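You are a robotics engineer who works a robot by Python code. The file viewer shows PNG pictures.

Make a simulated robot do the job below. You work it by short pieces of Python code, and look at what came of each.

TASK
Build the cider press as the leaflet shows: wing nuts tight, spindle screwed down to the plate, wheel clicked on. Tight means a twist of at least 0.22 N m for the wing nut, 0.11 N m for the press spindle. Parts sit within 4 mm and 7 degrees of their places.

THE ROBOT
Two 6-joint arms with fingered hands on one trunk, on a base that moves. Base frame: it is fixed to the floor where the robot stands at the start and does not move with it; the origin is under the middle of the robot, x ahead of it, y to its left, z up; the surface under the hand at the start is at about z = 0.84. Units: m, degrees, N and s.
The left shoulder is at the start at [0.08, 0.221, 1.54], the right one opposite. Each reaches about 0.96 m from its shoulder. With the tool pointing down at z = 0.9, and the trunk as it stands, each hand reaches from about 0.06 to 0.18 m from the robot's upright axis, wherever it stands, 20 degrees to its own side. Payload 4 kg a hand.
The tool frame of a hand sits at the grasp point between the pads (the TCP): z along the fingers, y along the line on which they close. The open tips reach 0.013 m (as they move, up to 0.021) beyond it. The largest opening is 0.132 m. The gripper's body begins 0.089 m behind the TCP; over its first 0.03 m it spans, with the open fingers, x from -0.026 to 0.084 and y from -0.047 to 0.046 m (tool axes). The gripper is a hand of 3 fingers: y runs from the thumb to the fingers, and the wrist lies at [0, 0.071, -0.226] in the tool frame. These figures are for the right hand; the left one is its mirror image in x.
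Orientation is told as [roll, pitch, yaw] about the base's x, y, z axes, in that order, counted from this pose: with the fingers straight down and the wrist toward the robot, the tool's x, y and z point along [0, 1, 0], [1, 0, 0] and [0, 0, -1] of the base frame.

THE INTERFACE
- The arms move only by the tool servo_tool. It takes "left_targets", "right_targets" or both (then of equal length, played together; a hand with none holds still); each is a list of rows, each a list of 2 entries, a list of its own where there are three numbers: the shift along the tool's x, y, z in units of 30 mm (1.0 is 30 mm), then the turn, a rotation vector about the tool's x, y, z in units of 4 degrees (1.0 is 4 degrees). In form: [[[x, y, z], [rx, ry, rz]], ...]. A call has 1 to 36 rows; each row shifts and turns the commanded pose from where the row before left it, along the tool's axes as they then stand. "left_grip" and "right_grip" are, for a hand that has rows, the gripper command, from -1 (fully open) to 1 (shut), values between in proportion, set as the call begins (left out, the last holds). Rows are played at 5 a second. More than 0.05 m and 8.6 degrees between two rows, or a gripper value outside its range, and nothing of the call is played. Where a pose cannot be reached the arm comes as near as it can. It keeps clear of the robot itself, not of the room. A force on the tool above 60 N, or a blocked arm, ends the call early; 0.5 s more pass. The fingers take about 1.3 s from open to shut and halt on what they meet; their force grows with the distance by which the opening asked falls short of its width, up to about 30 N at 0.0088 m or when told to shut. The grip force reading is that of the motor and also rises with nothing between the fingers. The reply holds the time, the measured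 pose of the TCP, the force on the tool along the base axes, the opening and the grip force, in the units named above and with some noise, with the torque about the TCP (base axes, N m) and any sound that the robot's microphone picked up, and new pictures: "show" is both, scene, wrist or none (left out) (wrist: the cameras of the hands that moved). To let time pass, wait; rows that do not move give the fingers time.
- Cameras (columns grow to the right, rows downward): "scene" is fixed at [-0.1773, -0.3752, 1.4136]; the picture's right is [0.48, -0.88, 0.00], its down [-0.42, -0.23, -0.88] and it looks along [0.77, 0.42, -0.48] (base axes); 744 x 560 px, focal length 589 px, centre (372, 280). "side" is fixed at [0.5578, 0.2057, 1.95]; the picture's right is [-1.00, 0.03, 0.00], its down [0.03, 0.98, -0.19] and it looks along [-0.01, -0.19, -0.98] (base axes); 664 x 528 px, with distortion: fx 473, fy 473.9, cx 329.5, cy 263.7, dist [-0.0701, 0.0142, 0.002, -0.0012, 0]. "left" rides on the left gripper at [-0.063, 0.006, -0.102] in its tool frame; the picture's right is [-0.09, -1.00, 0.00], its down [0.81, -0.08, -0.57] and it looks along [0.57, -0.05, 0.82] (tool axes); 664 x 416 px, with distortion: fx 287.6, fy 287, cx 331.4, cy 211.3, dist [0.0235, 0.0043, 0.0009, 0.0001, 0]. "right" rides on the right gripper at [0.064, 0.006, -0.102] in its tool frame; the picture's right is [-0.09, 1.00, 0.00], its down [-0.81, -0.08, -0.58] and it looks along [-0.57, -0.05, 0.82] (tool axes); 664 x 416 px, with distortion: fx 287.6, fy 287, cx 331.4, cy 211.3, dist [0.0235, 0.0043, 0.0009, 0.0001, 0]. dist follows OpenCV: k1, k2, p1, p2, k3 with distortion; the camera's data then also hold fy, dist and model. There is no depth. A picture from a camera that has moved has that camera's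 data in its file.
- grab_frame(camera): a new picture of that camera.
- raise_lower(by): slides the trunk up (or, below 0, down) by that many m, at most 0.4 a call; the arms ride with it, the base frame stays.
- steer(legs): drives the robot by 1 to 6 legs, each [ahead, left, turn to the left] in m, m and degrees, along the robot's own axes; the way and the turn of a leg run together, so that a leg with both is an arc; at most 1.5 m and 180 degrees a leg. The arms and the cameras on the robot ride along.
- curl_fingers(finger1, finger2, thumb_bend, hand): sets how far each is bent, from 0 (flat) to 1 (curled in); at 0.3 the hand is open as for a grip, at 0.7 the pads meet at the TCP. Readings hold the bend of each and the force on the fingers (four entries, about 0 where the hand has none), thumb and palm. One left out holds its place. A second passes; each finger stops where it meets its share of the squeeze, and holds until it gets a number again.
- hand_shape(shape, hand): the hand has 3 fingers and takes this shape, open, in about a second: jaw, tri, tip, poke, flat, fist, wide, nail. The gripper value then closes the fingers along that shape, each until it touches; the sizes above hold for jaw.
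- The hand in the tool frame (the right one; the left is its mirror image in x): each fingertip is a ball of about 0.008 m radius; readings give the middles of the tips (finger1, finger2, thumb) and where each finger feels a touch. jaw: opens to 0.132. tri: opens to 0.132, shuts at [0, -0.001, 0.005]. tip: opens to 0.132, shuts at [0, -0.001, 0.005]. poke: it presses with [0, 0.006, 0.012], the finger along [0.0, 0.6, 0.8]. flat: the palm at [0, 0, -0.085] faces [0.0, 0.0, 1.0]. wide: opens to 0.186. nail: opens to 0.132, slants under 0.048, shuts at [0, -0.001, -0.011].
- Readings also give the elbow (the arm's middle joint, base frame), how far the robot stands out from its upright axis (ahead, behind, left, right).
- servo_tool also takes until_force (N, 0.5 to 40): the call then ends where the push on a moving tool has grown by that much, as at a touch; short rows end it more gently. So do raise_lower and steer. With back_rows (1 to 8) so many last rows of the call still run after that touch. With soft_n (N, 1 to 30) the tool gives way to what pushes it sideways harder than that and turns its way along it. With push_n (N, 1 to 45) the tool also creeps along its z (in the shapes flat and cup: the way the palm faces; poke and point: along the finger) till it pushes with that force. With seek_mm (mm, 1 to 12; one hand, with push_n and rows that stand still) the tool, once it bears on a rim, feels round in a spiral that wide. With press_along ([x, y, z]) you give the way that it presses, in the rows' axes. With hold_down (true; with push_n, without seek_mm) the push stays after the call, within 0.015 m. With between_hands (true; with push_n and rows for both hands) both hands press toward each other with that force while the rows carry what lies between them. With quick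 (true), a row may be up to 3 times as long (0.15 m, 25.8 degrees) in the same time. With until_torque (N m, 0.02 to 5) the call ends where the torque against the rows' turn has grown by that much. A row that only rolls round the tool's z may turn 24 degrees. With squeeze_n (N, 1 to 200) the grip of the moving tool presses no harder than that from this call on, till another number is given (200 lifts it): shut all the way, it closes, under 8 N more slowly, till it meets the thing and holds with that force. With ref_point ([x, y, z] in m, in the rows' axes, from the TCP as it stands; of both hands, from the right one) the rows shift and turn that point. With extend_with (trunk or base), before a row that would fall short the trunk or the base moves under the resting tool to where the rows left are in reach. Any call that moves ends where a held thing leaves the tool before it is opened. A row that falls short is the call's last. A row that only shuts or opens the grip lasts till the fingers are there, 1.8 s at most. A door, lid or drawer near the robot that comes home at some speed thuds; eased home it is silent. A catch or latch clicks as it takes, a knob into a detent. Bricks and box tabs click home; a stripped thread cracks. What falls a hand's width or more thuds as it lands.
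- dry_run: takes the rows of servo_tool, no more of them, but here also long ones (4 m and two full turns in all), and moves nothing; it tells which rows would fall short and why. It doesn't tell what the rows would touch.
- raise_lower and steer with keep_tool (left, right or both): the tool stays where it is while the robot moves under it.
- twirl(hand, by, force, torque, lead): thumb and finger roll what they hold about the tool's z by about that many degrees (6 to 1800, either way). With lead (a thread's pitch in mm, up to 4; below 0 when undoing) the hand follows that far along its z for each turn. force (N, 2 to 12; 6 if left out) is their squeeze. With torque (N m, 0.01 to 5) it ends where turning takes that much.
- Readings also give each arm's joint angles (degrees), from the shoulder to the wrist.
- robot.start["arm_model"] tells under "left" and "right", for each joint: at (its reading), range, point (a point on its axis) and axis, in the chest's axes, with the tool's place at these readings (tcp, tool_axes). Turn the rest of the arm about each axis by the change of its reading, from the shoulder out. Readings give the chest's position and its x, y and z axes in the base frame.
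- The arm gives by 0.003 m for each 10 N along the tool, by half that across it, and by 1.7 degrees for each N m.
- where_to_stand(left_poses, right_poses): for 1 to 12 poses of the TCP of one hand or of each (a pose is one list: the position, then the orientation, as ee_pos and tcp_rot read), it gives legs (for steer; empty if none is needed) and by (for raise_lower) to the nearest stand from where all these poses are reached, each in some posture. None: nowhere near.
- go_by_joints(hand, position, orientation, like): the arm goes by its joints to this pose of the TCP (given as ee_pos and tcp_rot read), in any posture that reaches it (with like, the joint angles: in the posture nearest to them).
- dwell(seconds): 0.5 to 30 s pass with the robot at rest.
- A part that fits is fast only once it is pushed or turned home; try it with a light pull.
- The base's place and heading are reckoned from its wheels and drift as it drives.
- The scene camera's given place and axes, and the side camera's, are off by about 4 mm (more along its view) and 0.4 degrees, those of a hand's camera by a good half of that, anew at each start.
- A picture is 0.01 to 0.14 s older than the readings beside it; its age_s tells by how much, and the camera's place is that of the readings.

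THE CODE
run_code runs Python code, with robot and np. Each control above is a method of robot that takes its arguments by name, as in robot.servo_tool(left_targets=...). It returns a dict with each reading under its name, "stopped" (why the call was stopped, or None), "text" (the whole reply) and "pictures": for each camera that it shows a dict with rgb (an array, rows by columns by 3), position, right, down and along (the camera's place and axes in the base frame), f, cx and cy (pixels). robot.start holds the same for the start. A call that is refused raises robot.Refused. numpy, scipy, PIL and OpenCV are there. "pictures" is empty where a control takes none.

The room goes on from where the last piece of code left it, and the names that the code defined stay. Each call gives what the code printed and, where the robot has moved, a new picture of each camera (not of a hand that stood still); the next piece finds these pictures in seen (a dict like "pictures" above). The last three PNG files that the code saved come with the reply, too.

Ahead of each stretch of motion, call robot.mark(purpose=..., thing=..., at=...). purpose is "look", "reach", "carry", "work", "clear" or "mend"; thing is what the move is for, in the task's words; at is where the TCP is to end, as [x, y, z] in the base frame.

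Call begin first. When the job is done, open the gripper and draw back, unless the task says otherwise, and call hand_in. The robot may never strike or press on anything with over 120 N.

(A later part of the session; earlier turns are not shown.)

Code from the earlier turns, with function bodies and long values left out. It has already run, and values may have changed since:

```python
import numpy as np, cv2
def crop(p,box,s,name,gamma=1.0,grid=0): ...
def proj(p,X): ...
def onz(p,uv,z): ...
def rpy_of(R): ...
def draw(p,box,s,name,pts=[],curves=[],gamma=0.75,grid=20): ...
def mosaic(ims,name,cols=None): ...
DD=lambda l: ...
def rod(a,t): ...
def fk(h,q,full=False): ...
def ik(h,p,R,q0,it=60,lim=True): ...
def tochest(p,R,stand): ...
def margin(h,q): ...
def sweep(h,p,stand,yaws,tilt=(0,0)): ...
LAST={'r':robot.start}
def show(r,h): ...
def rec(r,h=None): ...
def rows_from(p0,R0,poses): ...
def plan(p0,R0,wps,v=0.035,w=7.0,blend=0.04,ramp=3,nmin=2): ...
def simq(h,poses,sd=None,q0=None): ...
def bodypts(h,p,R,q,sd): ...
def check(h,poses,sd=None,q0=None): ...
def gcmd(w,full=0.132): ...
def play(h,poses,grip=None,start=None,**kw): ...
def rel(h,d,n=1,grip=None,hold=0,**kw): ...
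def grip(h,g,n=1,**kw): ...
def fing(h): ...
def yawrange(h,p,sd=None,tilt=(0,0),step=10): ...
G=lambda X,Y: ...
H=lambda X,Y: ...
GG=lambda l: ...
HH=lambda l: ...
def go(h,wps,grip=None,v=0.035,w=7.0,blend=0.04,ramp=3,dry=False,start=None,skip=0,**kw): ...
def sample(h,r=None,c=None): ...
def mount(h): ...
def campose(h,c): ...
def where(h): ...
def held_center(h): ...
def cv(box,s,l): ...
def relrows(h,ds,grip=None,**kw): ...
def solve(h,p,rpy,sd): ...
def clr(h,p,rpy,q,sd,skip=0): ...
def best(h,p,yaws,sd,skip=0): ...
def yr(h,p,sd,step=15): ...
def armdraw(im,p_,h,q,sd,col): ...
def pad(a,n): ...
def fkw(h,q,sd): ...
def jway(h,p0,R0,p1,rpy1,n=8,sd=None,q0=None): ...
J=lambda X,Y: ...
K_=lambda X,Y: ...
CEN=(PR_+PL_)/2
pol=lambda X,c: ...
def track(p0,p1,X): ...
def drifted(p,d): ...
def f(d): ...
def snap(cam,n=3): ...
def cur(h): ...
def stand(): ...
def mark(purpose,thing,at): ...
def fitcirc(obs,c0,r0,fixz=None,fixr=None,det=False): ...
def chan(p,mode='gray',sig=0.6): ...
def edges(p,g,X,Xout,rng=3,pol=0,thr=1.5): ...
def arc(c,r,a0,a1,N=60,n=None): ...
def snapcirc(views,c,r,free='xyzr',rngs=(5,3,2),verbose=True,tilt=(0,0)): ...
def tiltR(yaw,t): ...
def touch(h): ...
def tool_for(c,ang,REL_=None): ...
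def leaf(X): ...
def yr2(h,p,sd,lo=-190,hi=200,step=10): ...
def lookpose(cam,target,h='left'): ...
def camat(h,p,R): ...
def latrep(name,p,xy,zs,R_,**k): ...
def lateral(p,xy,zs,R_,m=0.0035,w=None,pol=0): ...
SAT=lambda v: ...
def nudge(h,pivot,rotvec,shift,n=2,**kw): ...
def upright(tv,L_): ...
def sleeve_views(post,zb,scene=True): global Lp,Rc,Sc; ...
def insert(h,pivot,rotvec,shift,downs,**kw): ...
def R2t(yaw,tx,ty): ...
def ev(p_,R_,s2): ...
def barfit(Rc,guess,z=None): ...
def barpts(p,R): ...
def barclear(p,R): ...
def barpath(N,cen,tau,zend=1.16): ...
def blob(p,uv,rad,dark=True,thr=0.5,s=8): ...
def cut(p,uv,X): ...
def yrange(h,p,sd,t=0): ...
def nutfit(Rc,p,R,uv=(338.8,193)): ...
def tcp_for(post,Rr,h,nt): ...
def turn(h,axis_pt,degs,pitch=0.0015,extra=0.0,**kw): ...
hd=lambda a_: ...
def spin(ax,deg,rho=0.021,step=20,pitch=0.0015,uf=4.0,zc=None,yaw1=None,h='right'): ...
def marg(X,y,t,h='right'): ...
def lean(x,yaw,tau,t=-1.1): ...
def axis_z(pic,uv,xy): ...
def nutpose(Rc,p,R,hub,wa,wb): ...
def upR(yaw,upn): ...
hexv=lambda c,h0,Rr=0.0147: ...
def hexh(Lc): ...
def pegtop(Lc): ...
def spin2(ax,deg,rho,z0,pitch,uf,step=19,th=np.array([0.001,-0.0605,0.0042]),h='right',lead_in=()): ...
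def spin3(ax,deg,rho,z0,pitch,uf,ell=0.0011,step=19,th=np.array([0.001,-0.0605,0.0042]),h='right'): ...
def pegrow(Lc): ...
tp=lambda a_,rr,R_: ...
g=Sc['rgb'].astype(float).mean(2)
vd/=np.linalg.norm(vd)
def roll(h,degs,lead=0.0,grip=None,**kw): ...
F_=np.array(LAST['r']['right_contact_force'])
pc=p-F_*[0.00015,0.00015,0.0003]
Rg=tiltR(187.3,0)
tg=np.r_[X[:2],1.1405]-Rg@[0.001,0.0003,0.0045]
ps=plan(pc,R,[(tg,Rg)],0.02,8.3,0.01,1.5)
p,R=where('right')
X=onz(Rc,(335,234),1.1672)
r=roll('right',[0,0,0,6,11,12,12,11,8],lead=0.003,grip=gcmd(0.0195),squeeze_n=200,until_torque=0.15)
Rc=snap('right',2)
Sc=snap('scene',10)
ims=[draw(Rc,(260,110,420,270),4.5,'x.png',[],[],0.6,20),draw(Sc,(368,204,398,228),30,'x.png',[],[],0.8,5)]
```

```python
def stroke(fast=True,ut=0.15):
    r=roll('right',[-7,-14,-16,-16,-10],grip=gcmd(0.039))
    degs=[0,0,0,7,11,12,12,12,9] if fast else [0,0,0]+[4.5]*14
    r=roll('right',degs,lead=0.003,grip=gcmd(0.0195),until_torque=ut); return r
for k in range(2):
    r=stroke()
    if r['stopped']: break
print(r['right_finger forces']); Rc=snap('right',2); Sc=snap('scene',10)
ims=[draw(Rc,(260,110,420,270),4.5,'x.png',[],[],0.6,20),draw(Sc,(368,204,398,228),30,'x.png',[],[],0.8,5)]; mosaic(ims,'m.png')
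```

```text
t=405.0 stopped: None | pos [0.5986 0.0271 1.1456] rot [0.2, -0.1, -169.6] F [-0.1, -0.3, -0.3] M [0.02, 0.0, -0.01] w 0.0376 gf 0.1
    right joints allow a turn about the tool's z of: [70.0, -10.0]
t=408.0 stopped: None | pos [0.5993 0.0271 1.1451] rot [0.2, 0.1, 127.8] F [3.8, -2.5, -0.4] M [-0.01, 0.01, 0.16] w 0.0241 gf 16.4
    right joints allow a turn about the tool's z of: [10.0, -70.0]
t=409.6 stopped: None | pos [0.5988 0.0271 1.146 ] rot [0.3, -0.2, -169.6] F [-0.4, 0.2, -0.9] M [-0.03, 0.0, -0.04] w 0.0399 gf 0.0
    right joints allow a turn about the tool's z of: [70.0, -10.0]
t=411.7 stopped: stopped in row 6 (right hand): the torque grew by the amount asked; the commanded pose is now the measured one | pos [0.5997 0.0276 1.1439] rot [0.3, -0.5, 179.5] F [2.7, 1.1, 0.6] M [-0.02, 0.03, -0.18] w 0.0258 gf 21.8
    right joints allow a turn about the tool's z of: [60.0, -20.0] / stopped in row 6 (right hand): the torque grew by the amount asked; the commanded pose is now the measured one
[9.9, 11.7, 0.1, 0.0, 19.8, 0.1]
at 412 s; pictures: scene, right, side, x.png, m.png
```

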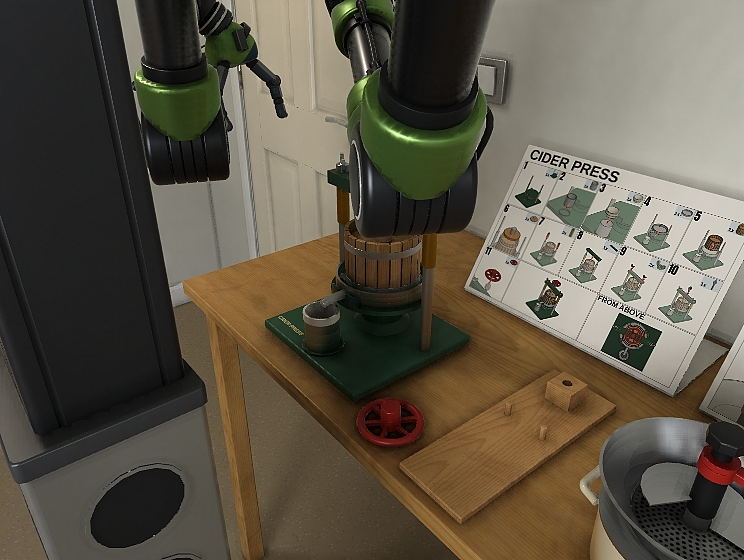

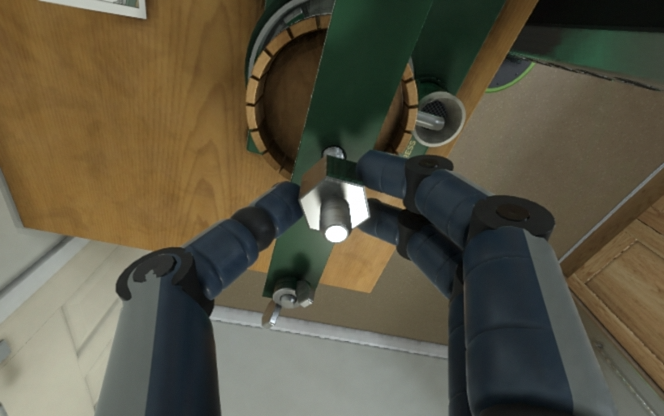

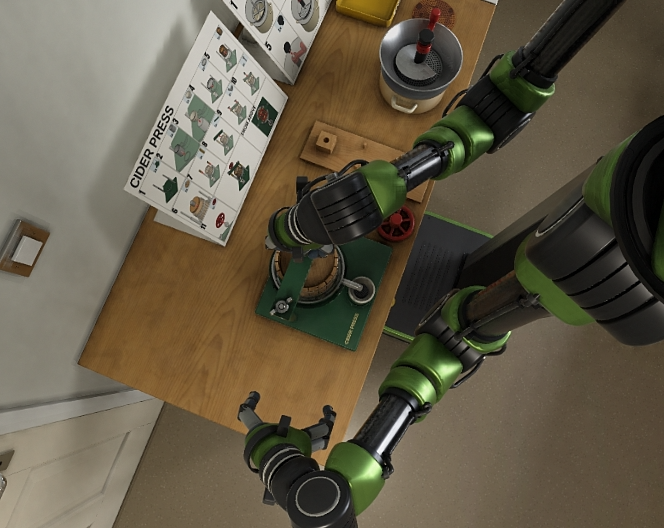

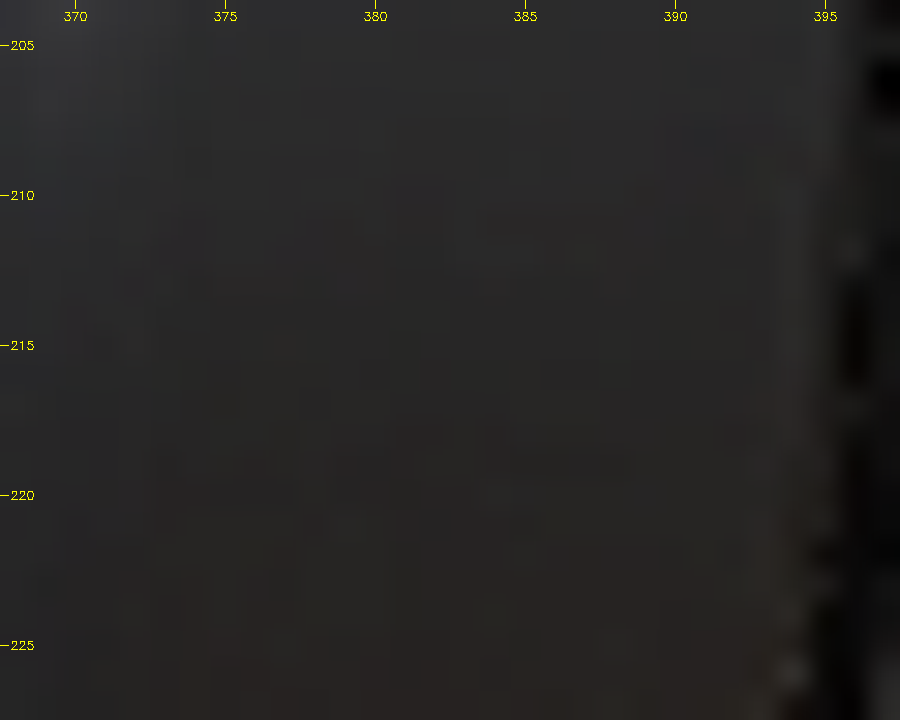

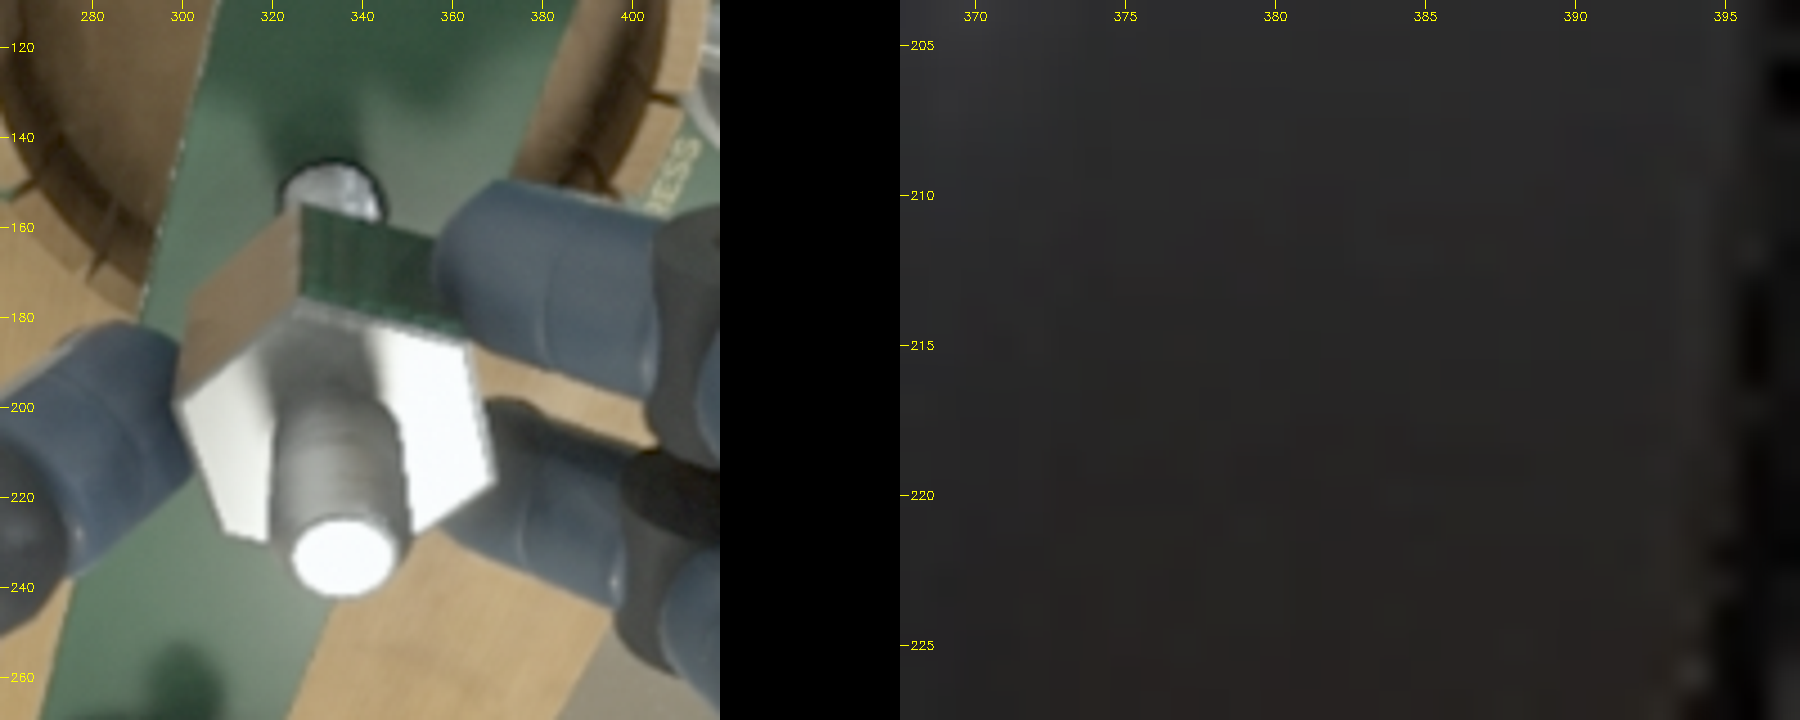

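```python
import inspect
try:
    print(r['text'])
except Exception as e: print(e)
Sc=snap('scene',2); Lc=snap('left',2); Rc=snap('right',2); Dc=snap('side',2)
from PIL import Image
Image.fromarray(np.asarray(Sc['rgb']).astype(np.uint8)).save('sc.png')
Image.fromarray(np.asarray(Lc['rgb']).astype(np.uint8)).save('lc.png')
Image.fromarray(np.asarray(Dc['rgb']).astype(np.uint8)).save('dc.png')
```

```text
clock: 411.7
left_ee_pos: [0.624, 0.2927, 1.173]
left_tcp_rot: [20.2, 2.3, 163.2]
left_contact_force: [-0.4, 0.0, 0.4]
left_moment: [0.01, -0.02, 0.0]
left_width: 0.0999
left_finger_force: 0.1
left_shape: wide
left_bend: [0.4, 0.4, 0.4]
left_finger forces: [0.0, 0.1, 0.1, 0.1, 0.0, 0.0]
left_fingertips: [[-0.0113, 0.0588, 0.0045], [0.0127, 0.0586, 0.0049], [-0.0002, -0.0589, 0.0034]]
left_joint angles: [67.4, 4.3, 0.0, 122.3, 49.6, -110.0, 150.5]
left_elbow: [0.3571, 0.179, 1.2097]
right_ee_pos: [0.5997, 0.0276, 1.1439]
right_tcp_rot: [0.3, -0.5, 179.5]
right_contact_force: [2.7, 1.1, 0.6]
right_moment: [-0.02, 0.03, -0.18]
right_width: 0.0258
right_finger_force: 21.8
right_shape: tip
right_bend: [0.64, 0.66, 0.62]
right_finger forces: [9.9, 11.7, 0.1, 0.0, 19.8, 0.1]
right_fingertips: [[0.0122, 0.0177, 0.0046], [-0.0127, 0.0161, 0.0038], [0.0009, -0.02, 0.0031]]
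right_touch: [[0.0094, 0.0138, 0.0048], [-0.008, 0.013, 0.0038], [0.001, -0.0133, 0.0031]]
right_joint angles: [-60.5, 21.3, 0.0, 96.6, -23.6, -85.4, -146.8]
right_elbow: [0.2752, -0.1691, 1.2467]
right joints allow a turn about the tool's z of: [60.0, -20.0]
trunk travel left (down, up): [-0.834, 0.006]
robot x, y, heading: [0.1486, -0.0386, -22.7]
stands out: [0.453, 0.29, 0.62, 0.315]
chest position: [0.1548, -0.0372, 1.5809]
chest axes: [[0.9226, -0.3857, -0.0021], [0.3857, 0.9226, -0.0019], [0.0026, 0.0009, 1.0]]
stopped in row 6 (right hand): the torque grew by the amount asked; the commanded pose is now the measured one
at 412 s; pictures: sc.png, lc.png, dc.png
```

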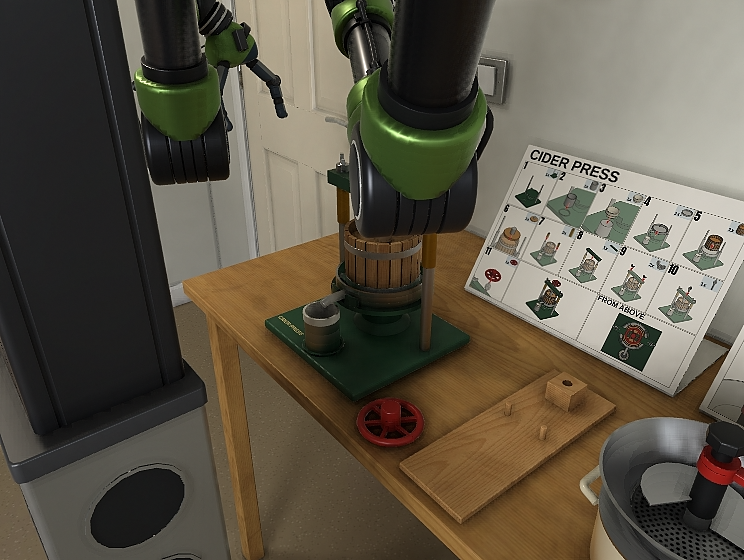

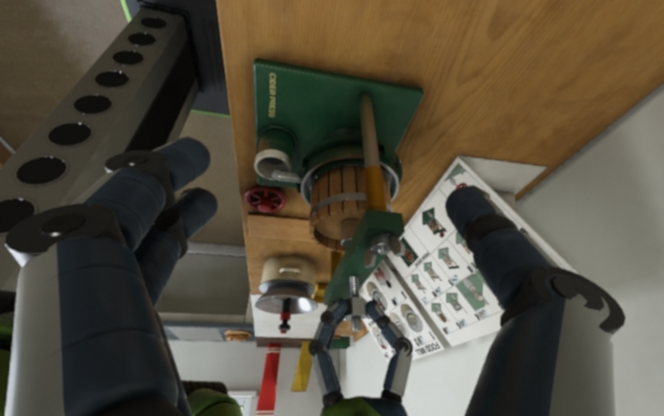

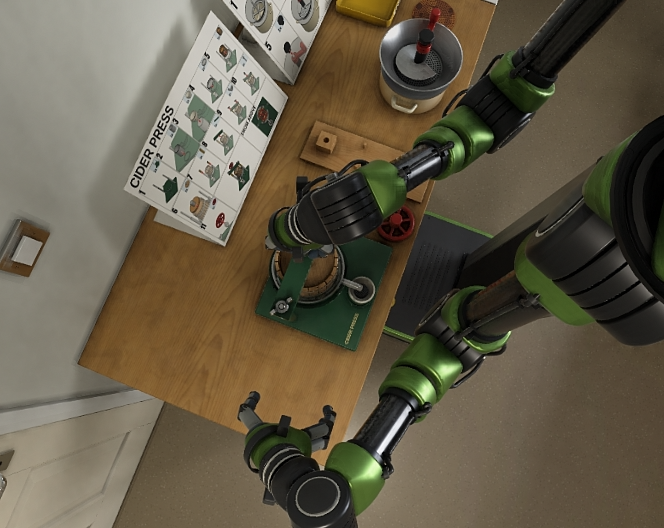

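```python
p,R=cur('right')[:2]
mark('work','press spindle',list(np.round(p,4)))
r=roll('right',[2,2,2,0,0,0],lead=0.0,until_torque=0.33)
print(r['stopped'], r['right_tcp_rot'], r['right_moment'], r['right_contact_force'], r['right_width'])
print([l for l in r['text'].split('\n') if 'sound' in l or 'hear' in l or 'micro' in l])
Rc=snap('right',2)
crop(Rc,(260,130,420,260),5,'rc.png',0.8,20)
```

```text
t=413.0 stopped: None | pos [0.5999 0.0273 1.1439] rot [0.4, -0.6, 174.4] F [3.8, -0.4, -0.4] M [-0.01, 0.0, 0.14] w 0.0262 gf 22.3
    right joints allow a turn about the tool's z of: [50.0, -30.0]
None [0.4, -0.6, 174.4] [-0.01, 0.0, 0.14] [3.8, -0.4, -0.4] 0.0262
[]
at 413 s; pictures: scene, right, side, rc.png
```

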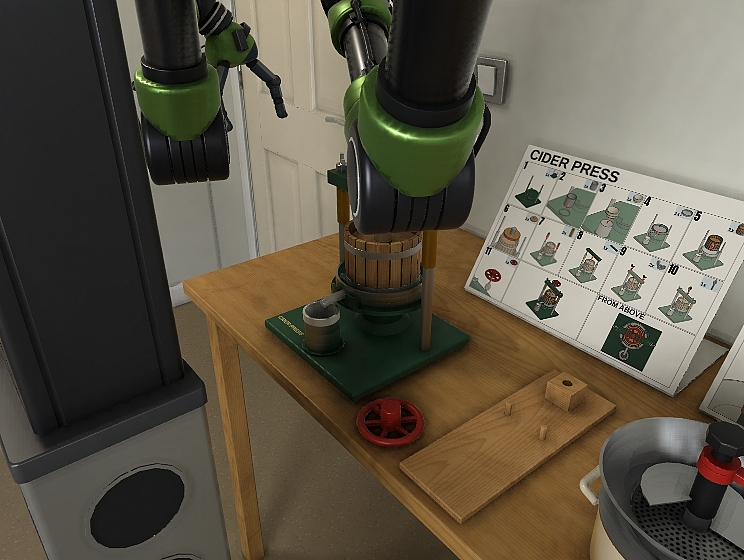

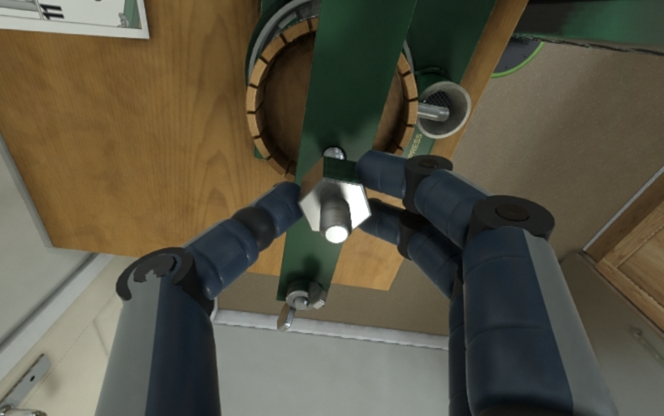

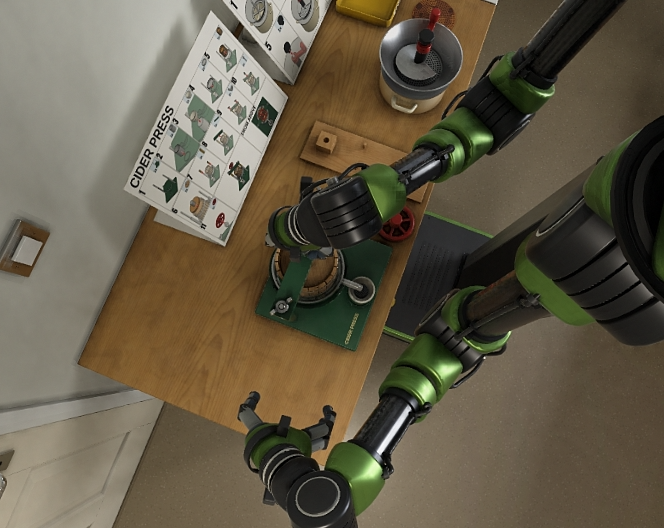

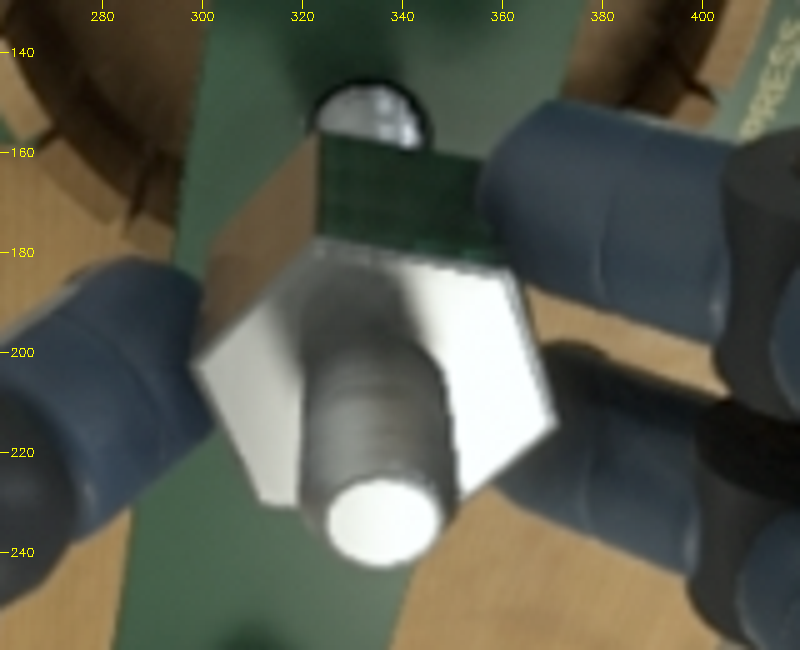

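```python
r=roll('right',[1.2,0,0,0,0,0],lead=0.0,until_torque=0.12)
print(r['text'])
Rc2=snap('right',2)
crop(Rc2,(260,130,420,260),5,'rc.png',0.8,20)
```

```text
t=414.3 stopped: None | pos [0.5998 0.0272 1.1439] rot [0.4, -0.4, 173.5] F [3.1, 1.6, -0.7] M [0.01, -0.02, 0.19] w 0.0258 gf 22.2
    right joints allow a turn about the tool's z of: [50.0, -30.0]
clock: 414.3
left_ee_pos: [0.624, 0.2932, 1.1729]
left_tcp_rot: [20.2, 2.3, 163.2]
left_contact_force: [-0.3, 0.5, -0.3]
left_mean force: [-0.04, -0.08, -0.18]
left_moment: [0.01, 0.0, 0.01]
left_width: 0.0999
left_finger_force: 0.0
left_shape: wide
left_bend: [0.4, 0.4, 0.4]
left_finger forces: [0.0, 0.0, 0.0, 0.0, 0.1, 0.0]
left_fingertips: [[-0.0113, 0.0588, 0.0045], [0.0127, 0.0586, 0.0049], [-0.0002, -0.0589, 0.0034]]
left_joint angles: [67.3, 4.3, 0.0, 122.3, 49.6, -110.0, 150.5]
left_elbow: [0.3542, 0.1814, 1.209]
right_ee_pos: [0.5998, 0.0272, 1.1439]
right_tcp_rot: [0.4, -0.4, 173.5]
right_contact_force: [3.1, 1.6, -0.7]
right_mean force: [3.17, 1.03, -0.03]
right_moment: [0.01, -0.02, 0.19]
right_width: 0.0258
right_finger_force: 22.2
right_shape: tip
right_bend: [0.65, 0.65, 0.62]
right_finger forces: [12.1, 8.4, 0.1, 0.1, 19.8, 0.1]
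right_fingertips: [[0.0122, 0.0177, 0.0046], [-0.0112, 0.0168, 0.0047], [0.0009, -0.02, 0.0031]]
right_touch: [[0.0094, 0.0146, 0.004], [-0.008, 0.0126, 0.0036], [-0.0005, -0.0146, 0.0029]]
right_joint angles: [-61.0, 21.9, 0.0, 95.7, -26.9, -87.5, -141.4]
right_elbow: [0.2776, -0.1645, 1.2471]
right joints allow a turn about the tool's z of: [50.0, -30.0]
trunk travel left (down, up): [-0.834, 0.006]
robot x, y, heading: [0.1485, -0.0385, -22.7]
stands out: [0.454, 0.29, 0.62, 0.315]
chest position: [0.1546, -0.036, 1.5818]
chest axes: [[0.9227, -0.3856, -0.0018], [0.3856, 0.9227, -0.0023], [0.0026, 0.0014, 1.0]]
at 414 s; pictures: scene, side, rc.png
```

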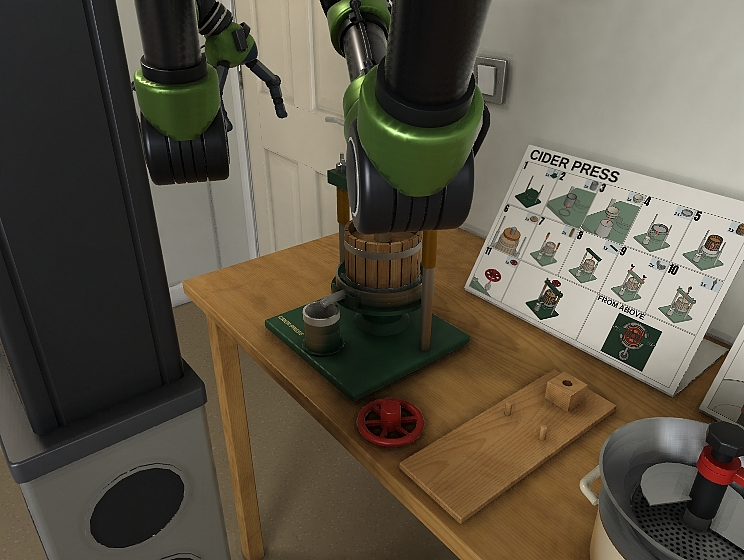

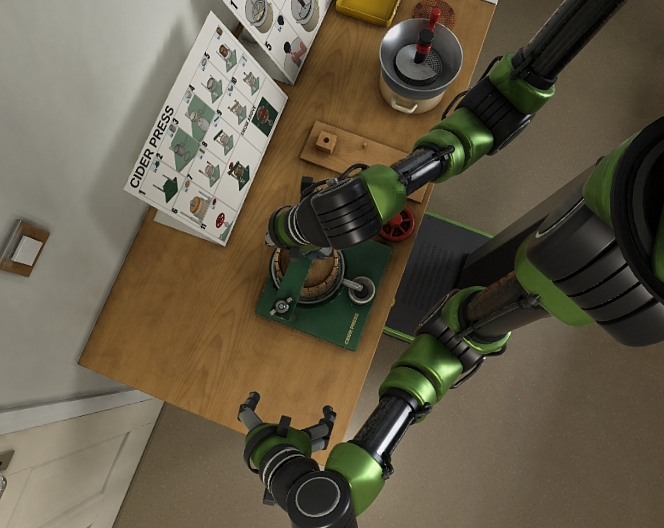

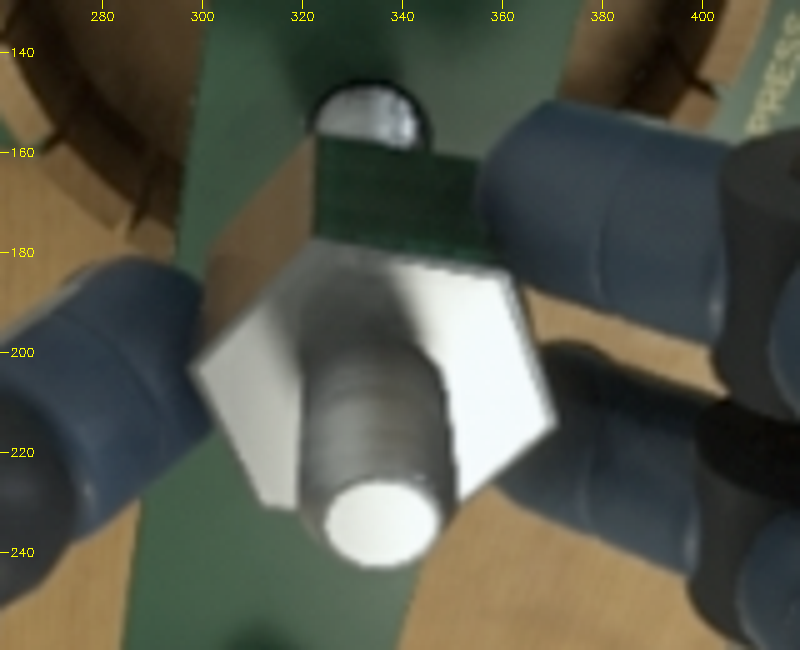

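```python
Sc=snap('scene',6); Dc=snap('side',6)
crop(Sc,(345,385,435,460),10,'w1.png',0.7,10)
crop(Dc,(365,195,430,255),12,'w2.png',0.7,10)
crop(Sc,(460,250,680,385),5,'w3.png',0.9,0)
```

```text
at 414 s; pictures: w1.png, w2.png, w3.png
```

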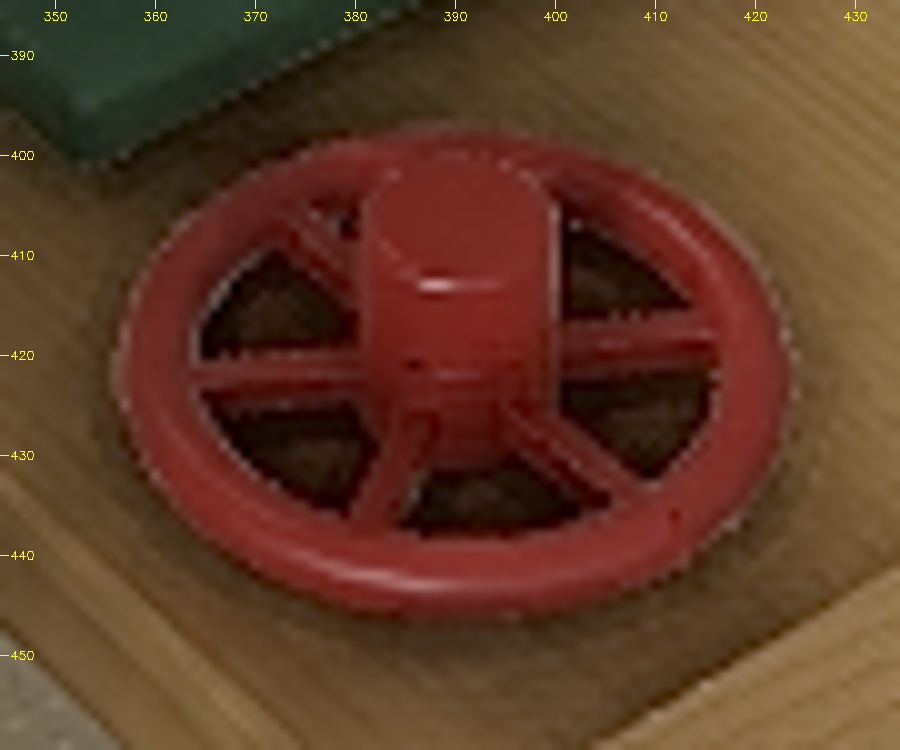

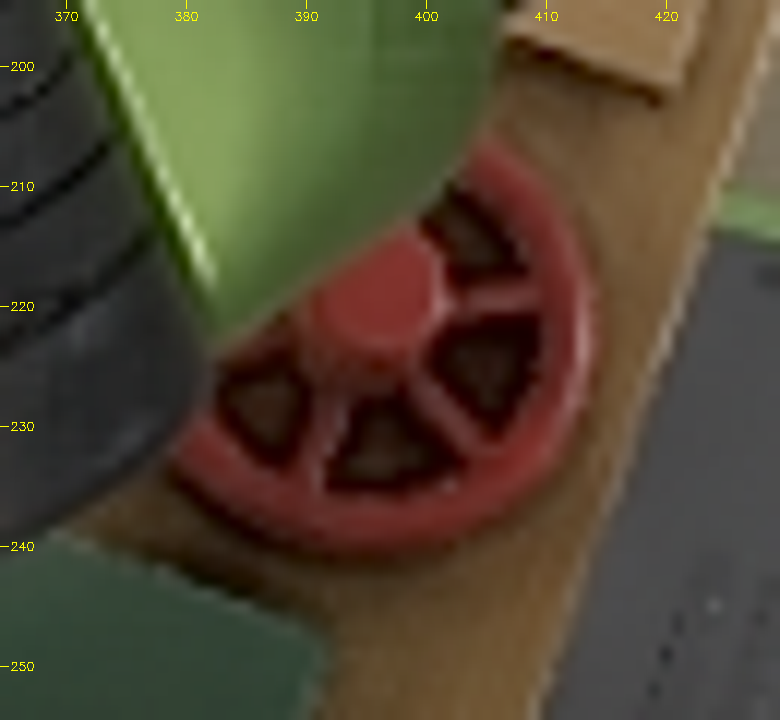

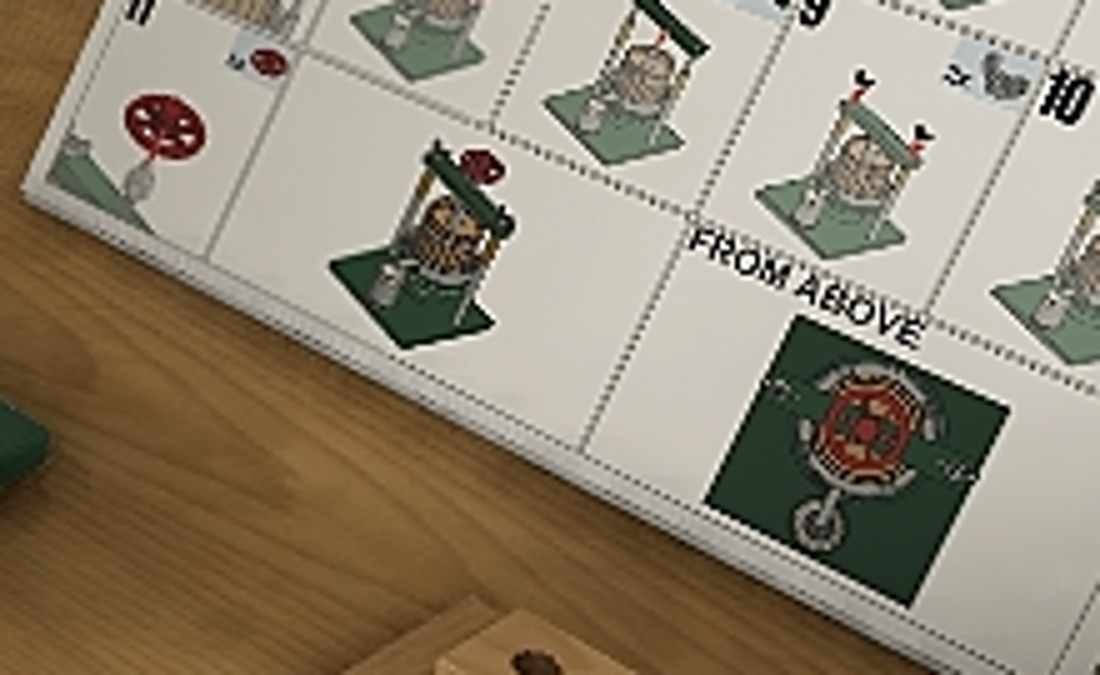

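```python
out=cur('right'); print(len(out)); p,R=out[:2]
print(p,rpy_of(R))
Rc=snap('right',4)
pegtop=onz(Rc,(336.2,234.3),1.166); print('peg top',pegtop, 'tool',R.T@(np.array(pegtop)-p))
hx=[onz(Rc,q,1.1495) for q in [(322,177.5),(361.5,183.5),(371,214),(298,203.5),(312,230.5)]]
print(np.round(hx,4)); print('hex centre',(np.array(hx[1])+hx[4])/2,(np.array(hx[2])+hx[3])/2)
Rg=Rc; pg=p.copy(); Rg_R=R.copy()
for z in [0.870,0.873,0.876]:
    print(z,onz(Sc,(390.3,406.6),z),onz(Dc,(395.8,218.4),z))
W0=np.array([0.3915,-0.100])
YW=170
Rw=tiltR(YW,-2.3)
print(rpy_of(Rw))
wps=[((p[0],p[1],1.195),None),((0.50,-0.035,1.19),Rw),((0.41,-0.09,1.05),Rw),((W0[0],W0[1],0.925),Rw),((W0[0],W0[1],0.868),Rw)]
print(go('right',wps,dry=True))
```

```text
2
[0.602  0.0246 1.1448] [  0.3443  -0.4599 173.2697]
peg top [0.601  0.0245 1.166 ] tool [ 0.0004  0.0011 -0.0212]
[[0.6031 0.0095 1.1495]
 [0.5889 0.0152 1.1495]
 [0.5872 0.0302 1.1495]
 [0.6151 0.0189 1.1495]
 [0.613  0.0335 1.1495]]
hex centre [0.6009 0.0244 1.1495] [0.6012 0.0246 1.1495]
0.87 [ 0.3941 -0.099   0.87  ] [ 0.3927 -0.1018  0.87  ]
0.873 [ 0.391  -0.1005  0.873 ] [ 0.3932 -0.1009  0.873 ]
0.876 [ 0.3879 -0.102   0.876 ] [ 0.3937 -0.1     0.876 ]
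[  0.   -2.3 170. ]
rows 18 unreach [] min margin 14 post clear 0.097 q end [ -66.  -15.   92.  -35.  -58. -113.]
[(array([0.602 , 0.0246, 1.1504]), array([[-0.1171, -0.9931, -0.0087],
       [-0.9931,  0.1172, -0.005 ],
       [ 0.006 ,  0.008 , -0.9999]])), (array([0.602 , 0.0246, 1.1674]), array([[-0.1171, -0.9931, -0.0087],
       [-0.9931,  0.1172, -0.005 ],
       [ 0.006 ,  0.008 , -0.9999]])), (array([0.5905, 0.0179, 1.1899]), array([[-0.1235, -0.9923, -0.0122],
       [-0.9923,  0.1236, -0.0038],
       [ 0.0052,  0.0116, -0.9999]])), (array([0.5616, 0.001 , 1.193 ]), array([[-0.1396, -0.99  , -0.021 ],
       [-0.9902,  0.1396, -0.0005],
       [ 0.0034,  0.0207, -0.9998]])), (array([ 0.5324, -0.0161,  1.1915]), array([[-0.1557, -0.9873, -0.0298],
       [-0.9878,  0.1557,  0.003 ],
       [ 0.0017,  0.0299, -0.9996]])), (array([ 0.5043, -0.0326,  1.1829]), array([[-0.1686, -0.985 , -0.0368],
       [-0.9857,  0.1685,  0.0058],
       [ 0.0005,  0.0372, -0.9993]])), (array([ 0.4819, -0.0461,  1.1617]), array([[-0.1736, -0.984 , -0.0395],
       [-0.9848,  0.1734,  0.007 ],
       [ 0.    ,  0.0401, -0.9992]])), (array([ 0.4644, -0.0567,  1.1347]), array([[-0.1736, -0.984 , -0.0395],
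       [-0.9848,  0.1735,  0.007 ],
       [ 0.    ,  0.0401, -0.9992]])), (array([ 0.447 , -0.0674,  1.1076]), array([[-0.1736, -0.984 , -0.0395],
       [-0.9848,  0.1735,  0.007 ],
       [ 0.    ,  0.0401, -0.9992]])), (array([ 0.4296, -0.078 ,  1.0805]), array([[-0.1736, -0.984 , -0.0395],
       [-0.9848,  0.1735,  0.007 ],
       [ 0.    ,  0.0401, -0.9992]])), (array([ 0.415 , -0.0869,  1.0514]), array([[-0.1736, -0.984 , -0.0395],
       [-0.9848,  0.1735,  0.007 ],
       [ 0.    ,  0.0401, -0.9992]])), (array([ 0.4057, -0.0923,  1.0193]), array([[-0.1736, -0.984 , -0.0395],
       [-0.9848,  0.1735,  0.007 ],
       [ 0.    ,  0.0401, -0.9992]])), (array([ 0.4005, -0.0951,  0.9859]), array([[-0.1736, -0.984 , -0.0395],
       [-0.9848,  0.1735,  0.007 ],
       [ 0.    ,  0.0401, -0.9992]])), (array([ 0.3957, -0.0977,  0.9525]), array([[-0.1736, -0.984 , -0.0395],
       [-0.9848,  0.1735,  0.007 ],
       [ 0.    ,  0.0401, -0.9992]])), (array([ 0.3923, -0.0996,  0.9188]), array([[-0.1736, -0.984 , -0.0395],
       [-0.9848,  0.1735,  0.007 ],
       [ 0.    ,  0.0401, -0.9992]])), (array([ 0.3915, -0.1   ,  0.8906]), array([[-0.1736, -0.984 , -0.0395],
       [-0.9848,  0.1735,  0.007 ],
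       [ 0.    ,  0.0401, -0.9992]])), (array([ 0.3915, -0.1   ,  0.8736]), array([[-0.1736, -0.984 , -0.0395],
       [-0.9848,  0.1735,  0.007 ],
       [ 0.    ,  0.0401, -0.9992]])), (array([ 0.3915, -0.1   ,  0.868 ]), array([[-0.1736, -0.984 , -0.0395],
       [-0.9848,  0.1735,  0.007 ],
       [ 0.    ,  0.0401, -0.9992]]))]
at 414 s; pictures: none, as the robot has not moved
```

```python
p,R=cur('right')
mark('clear','press spindle',[p[0],p[1],1.195])
r=relrows('right',[(0,0,0),(0,0,0),(0,0,0.006),(0,0,0.016),(0,0,0.018),(0,0,0.010)],grip=gcmd(0.046))
Rc_top=snap('right',3); p_top,R_top=cur('right')
mark('reach','wheel',[W0[0],W0[1],0.915])
r=go('right',[((0.50,-0.035,1.19),Rw),((0.41,-0.09,1.05),Rw),((W0[0],W0[1],0.915),Rw)])
Rc=snap('right',4); Sc=snap('scene',6)
crop(Rc,(240,90,440,260),5,'rc.png',0.7,20)
crop(Sc,(340,120,440,260),7,'sc.png',0.7,10)
```

```text
t=417.1 stopped: None | pos [0.5981 0.0263 1.1948] rot [0.3, -0.4, 173.2] F [-0.2, -0.1, -0.3] M [-0.01, 0.01, 0.03] w 0.0449 gf 0.1
    right joints allow a turn about the tool's z of: [40.0, -30.0]
rows 16 unreach [] min margin 14 post clear 0.097 q end [ -66.  -17.  101.  -33.  -64. -117.]
t=421.2 stopped: None | pos [ 0.3899 -0.0965  0.9149] rot [-0.1, -1.8, 170.2] F [0.1, -1.3, 0.7] M [0.01, 0.01, 0.02] w 0.0449 gf 0.0
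    right joints allow a turn about the tool's z of: [80.0, -40.0]
at 421 s; pictures: scene, right, side, rc.png, sc.png
```

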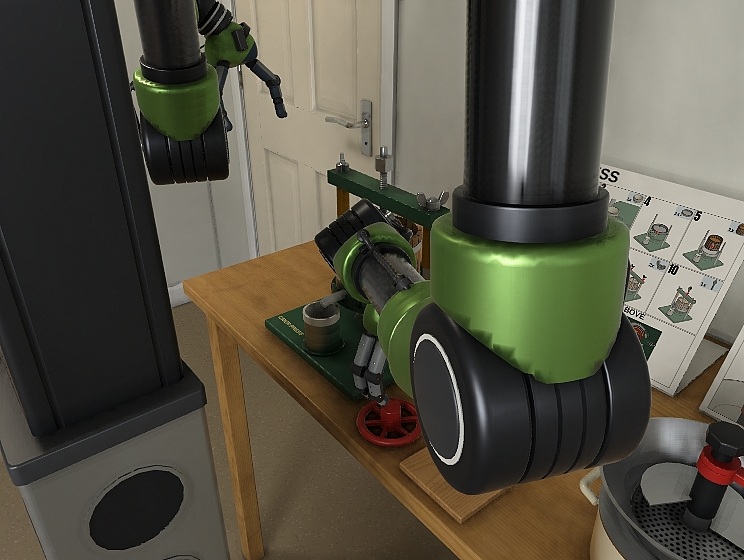

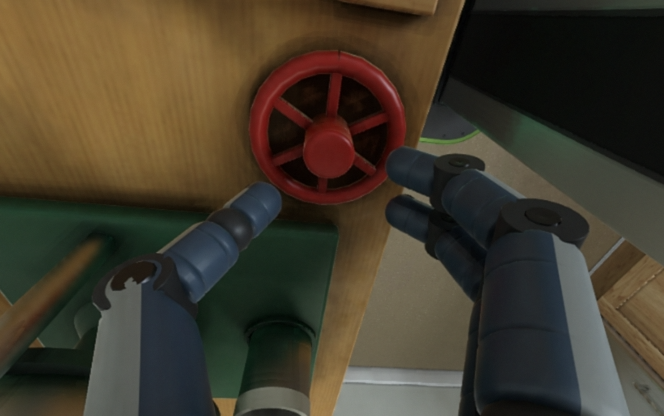

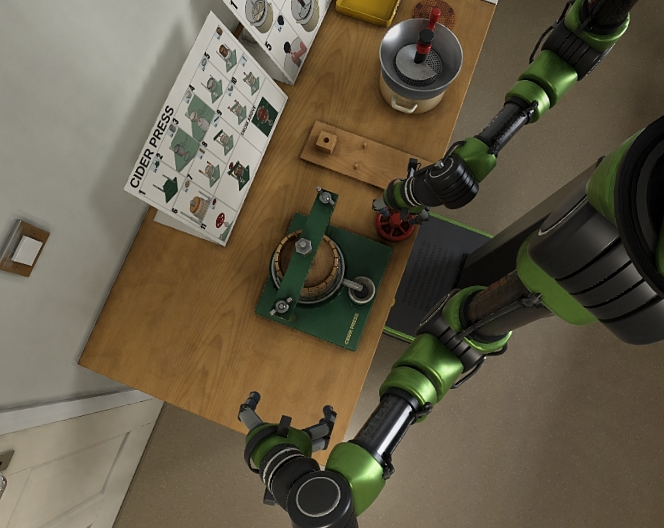

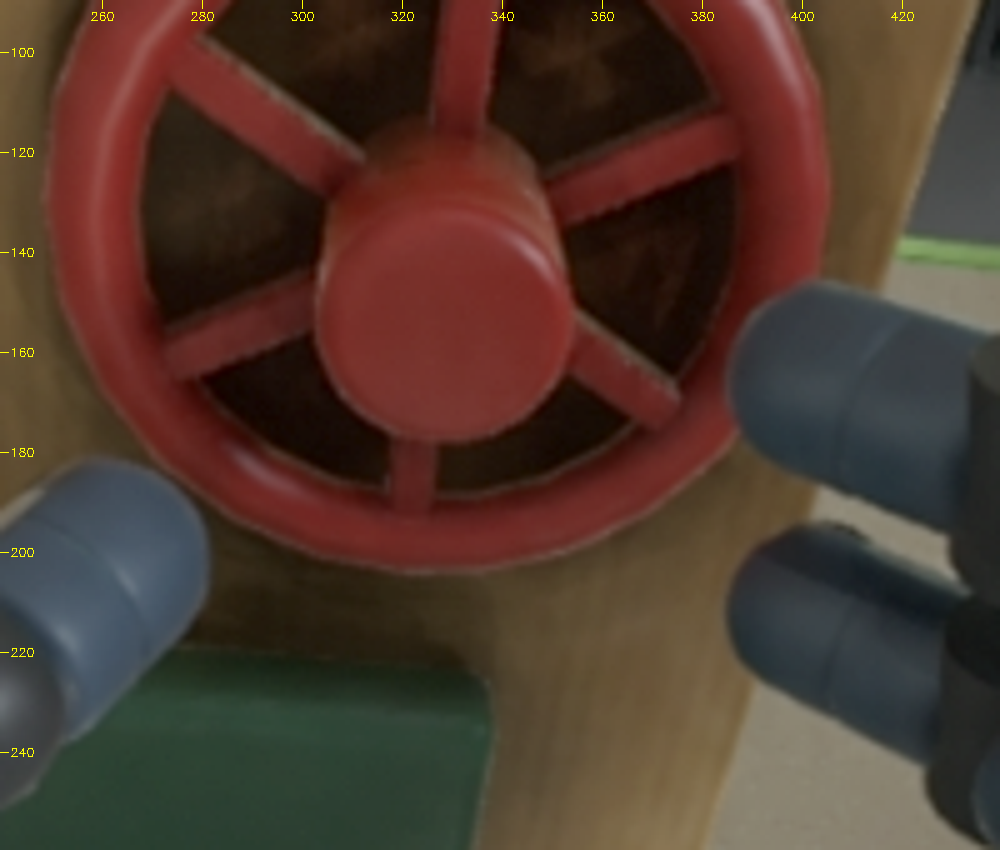

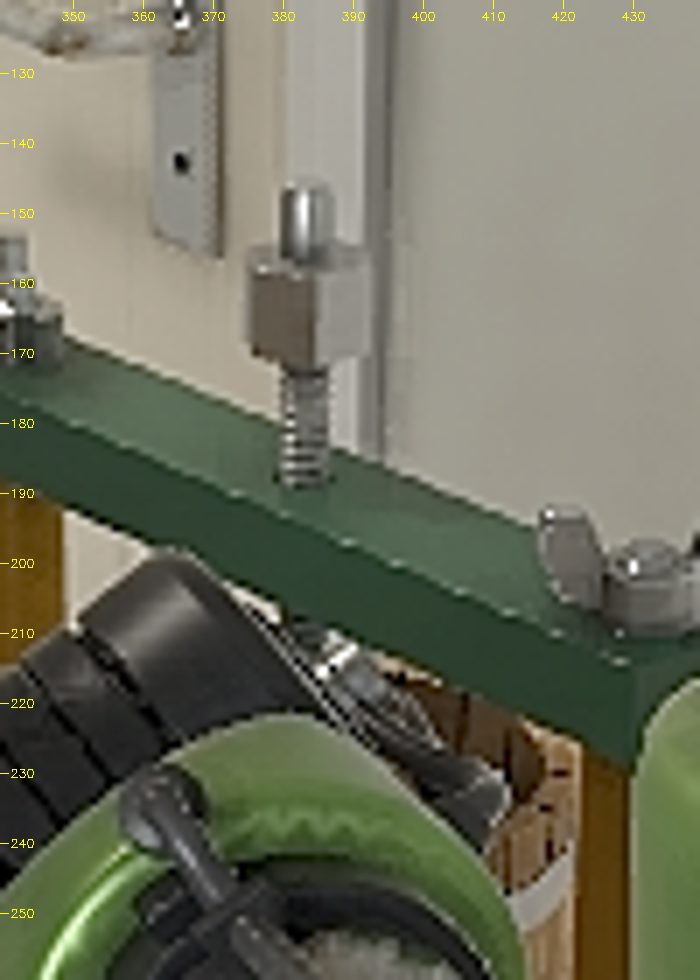

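```python
p,R=cur('right'); print(p,rpy_of(R))
pts=[(302.8,152),(354.5,152.5),(328.5,178),(329,129.5)]
for z in [0.871,0.873,0.875]:
    X=np.array([onz(Rc,q,z) for q in pts]); print(z,np.round(X,4).tolist(),'c',np.round([(X[0]+X[1])/2,(X[2]+X[3])/2],4).tolist(), np.linalg.norm(X[0]-X[1]),np.linalg.norm(X[2]-X[3]))
# spokes' inner ends on rim
sp=[(276,103),(387,116),(373.5,172),(321.5,192),(275,162)]
for z in [0.848,0.851]:
    X=np.array([onz(Rc,q,z) for q in sp]); print(z,np.round(X,4).tolist()); print((X[0]+X[2])/2,(X[1]+X[4])/2)
def ring(c,r,z,n=60): 
    t=np.linspace(0,2*np.pi,n); return np.c_[c[0]+r*np.cos(t),c[1]+r*np.sin(t),np.full(n,z)]
X=np.array([onz(Rc,q,0.873) for q in pts]); c=X.mean(0)
draw(Rc,(230,30,430,220),5,'rc.png',curves=[ring(c,0.0135,0.873),ring(c,0.047,0.848),ring(c,0.0135,0.851)])
```

```text
[ 0.3915 -0.0982  0.9159] [ -0.1018  -1.8691 169.9481]
0.871 [[0.4046, -0.1057, 0.871], [0.3777, -0.0977, 0.871], [0.3955, -0.0866, 0.871], [0.3877, -0.1137, 0.871]] c [[0.3912, -0.1017, 0.871], [0.3916, -0.1002, 0.871]] 0.027967102042579454 0.02824529348319261
0.873 [[0.4042, -0.1065, 0.873], [0.3778, -0.0986, 0.873], [0.3952, -0.0876, 0.873], [0.3876, -0.1144, 0.873]] c [[0.391, -0.1026, 0.873], [0.3914, -0.101, 0.873]] 0.027583743278332646 0.027858121412628386
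0.875 [[0.4038, -0.1073, 0.875], [0.3778, -0.0995, 0.875], [0.395, -0.0887, 0.875], [0.3874, -0.1151, 0.875]] c [[0.3908, -0.1034, 0.875], [0.3912, -0.1019, 0.875]] 0.02720038451408584 0.0274709493420642
0.848 [[0.4139, -0.1286, 0.848], [0.3545, -0.1044, 0.848], [0.3686, -0.0706, 0.848], [0.4057, -0.0654, 0.848], [0.4278, -0.095, 0.848]]
[ 0.3912 -0.0996  0.848 ] [ 0.3911 -0.0997  0.848 ]
0.851 [[0.4132, -0.1292, 0.851], [0.3549, -0.1054, 0.851], [0.3688, -0.0722, 0.851], [0.4052, -0.0671, 0.851], [0.4269, -0.0962, 0.851]]
[ 0.391  -0.1007  0.851 ] [ 0.3909 -0.1008  0.851 ]
at 421 s; pictures: rc.png
```

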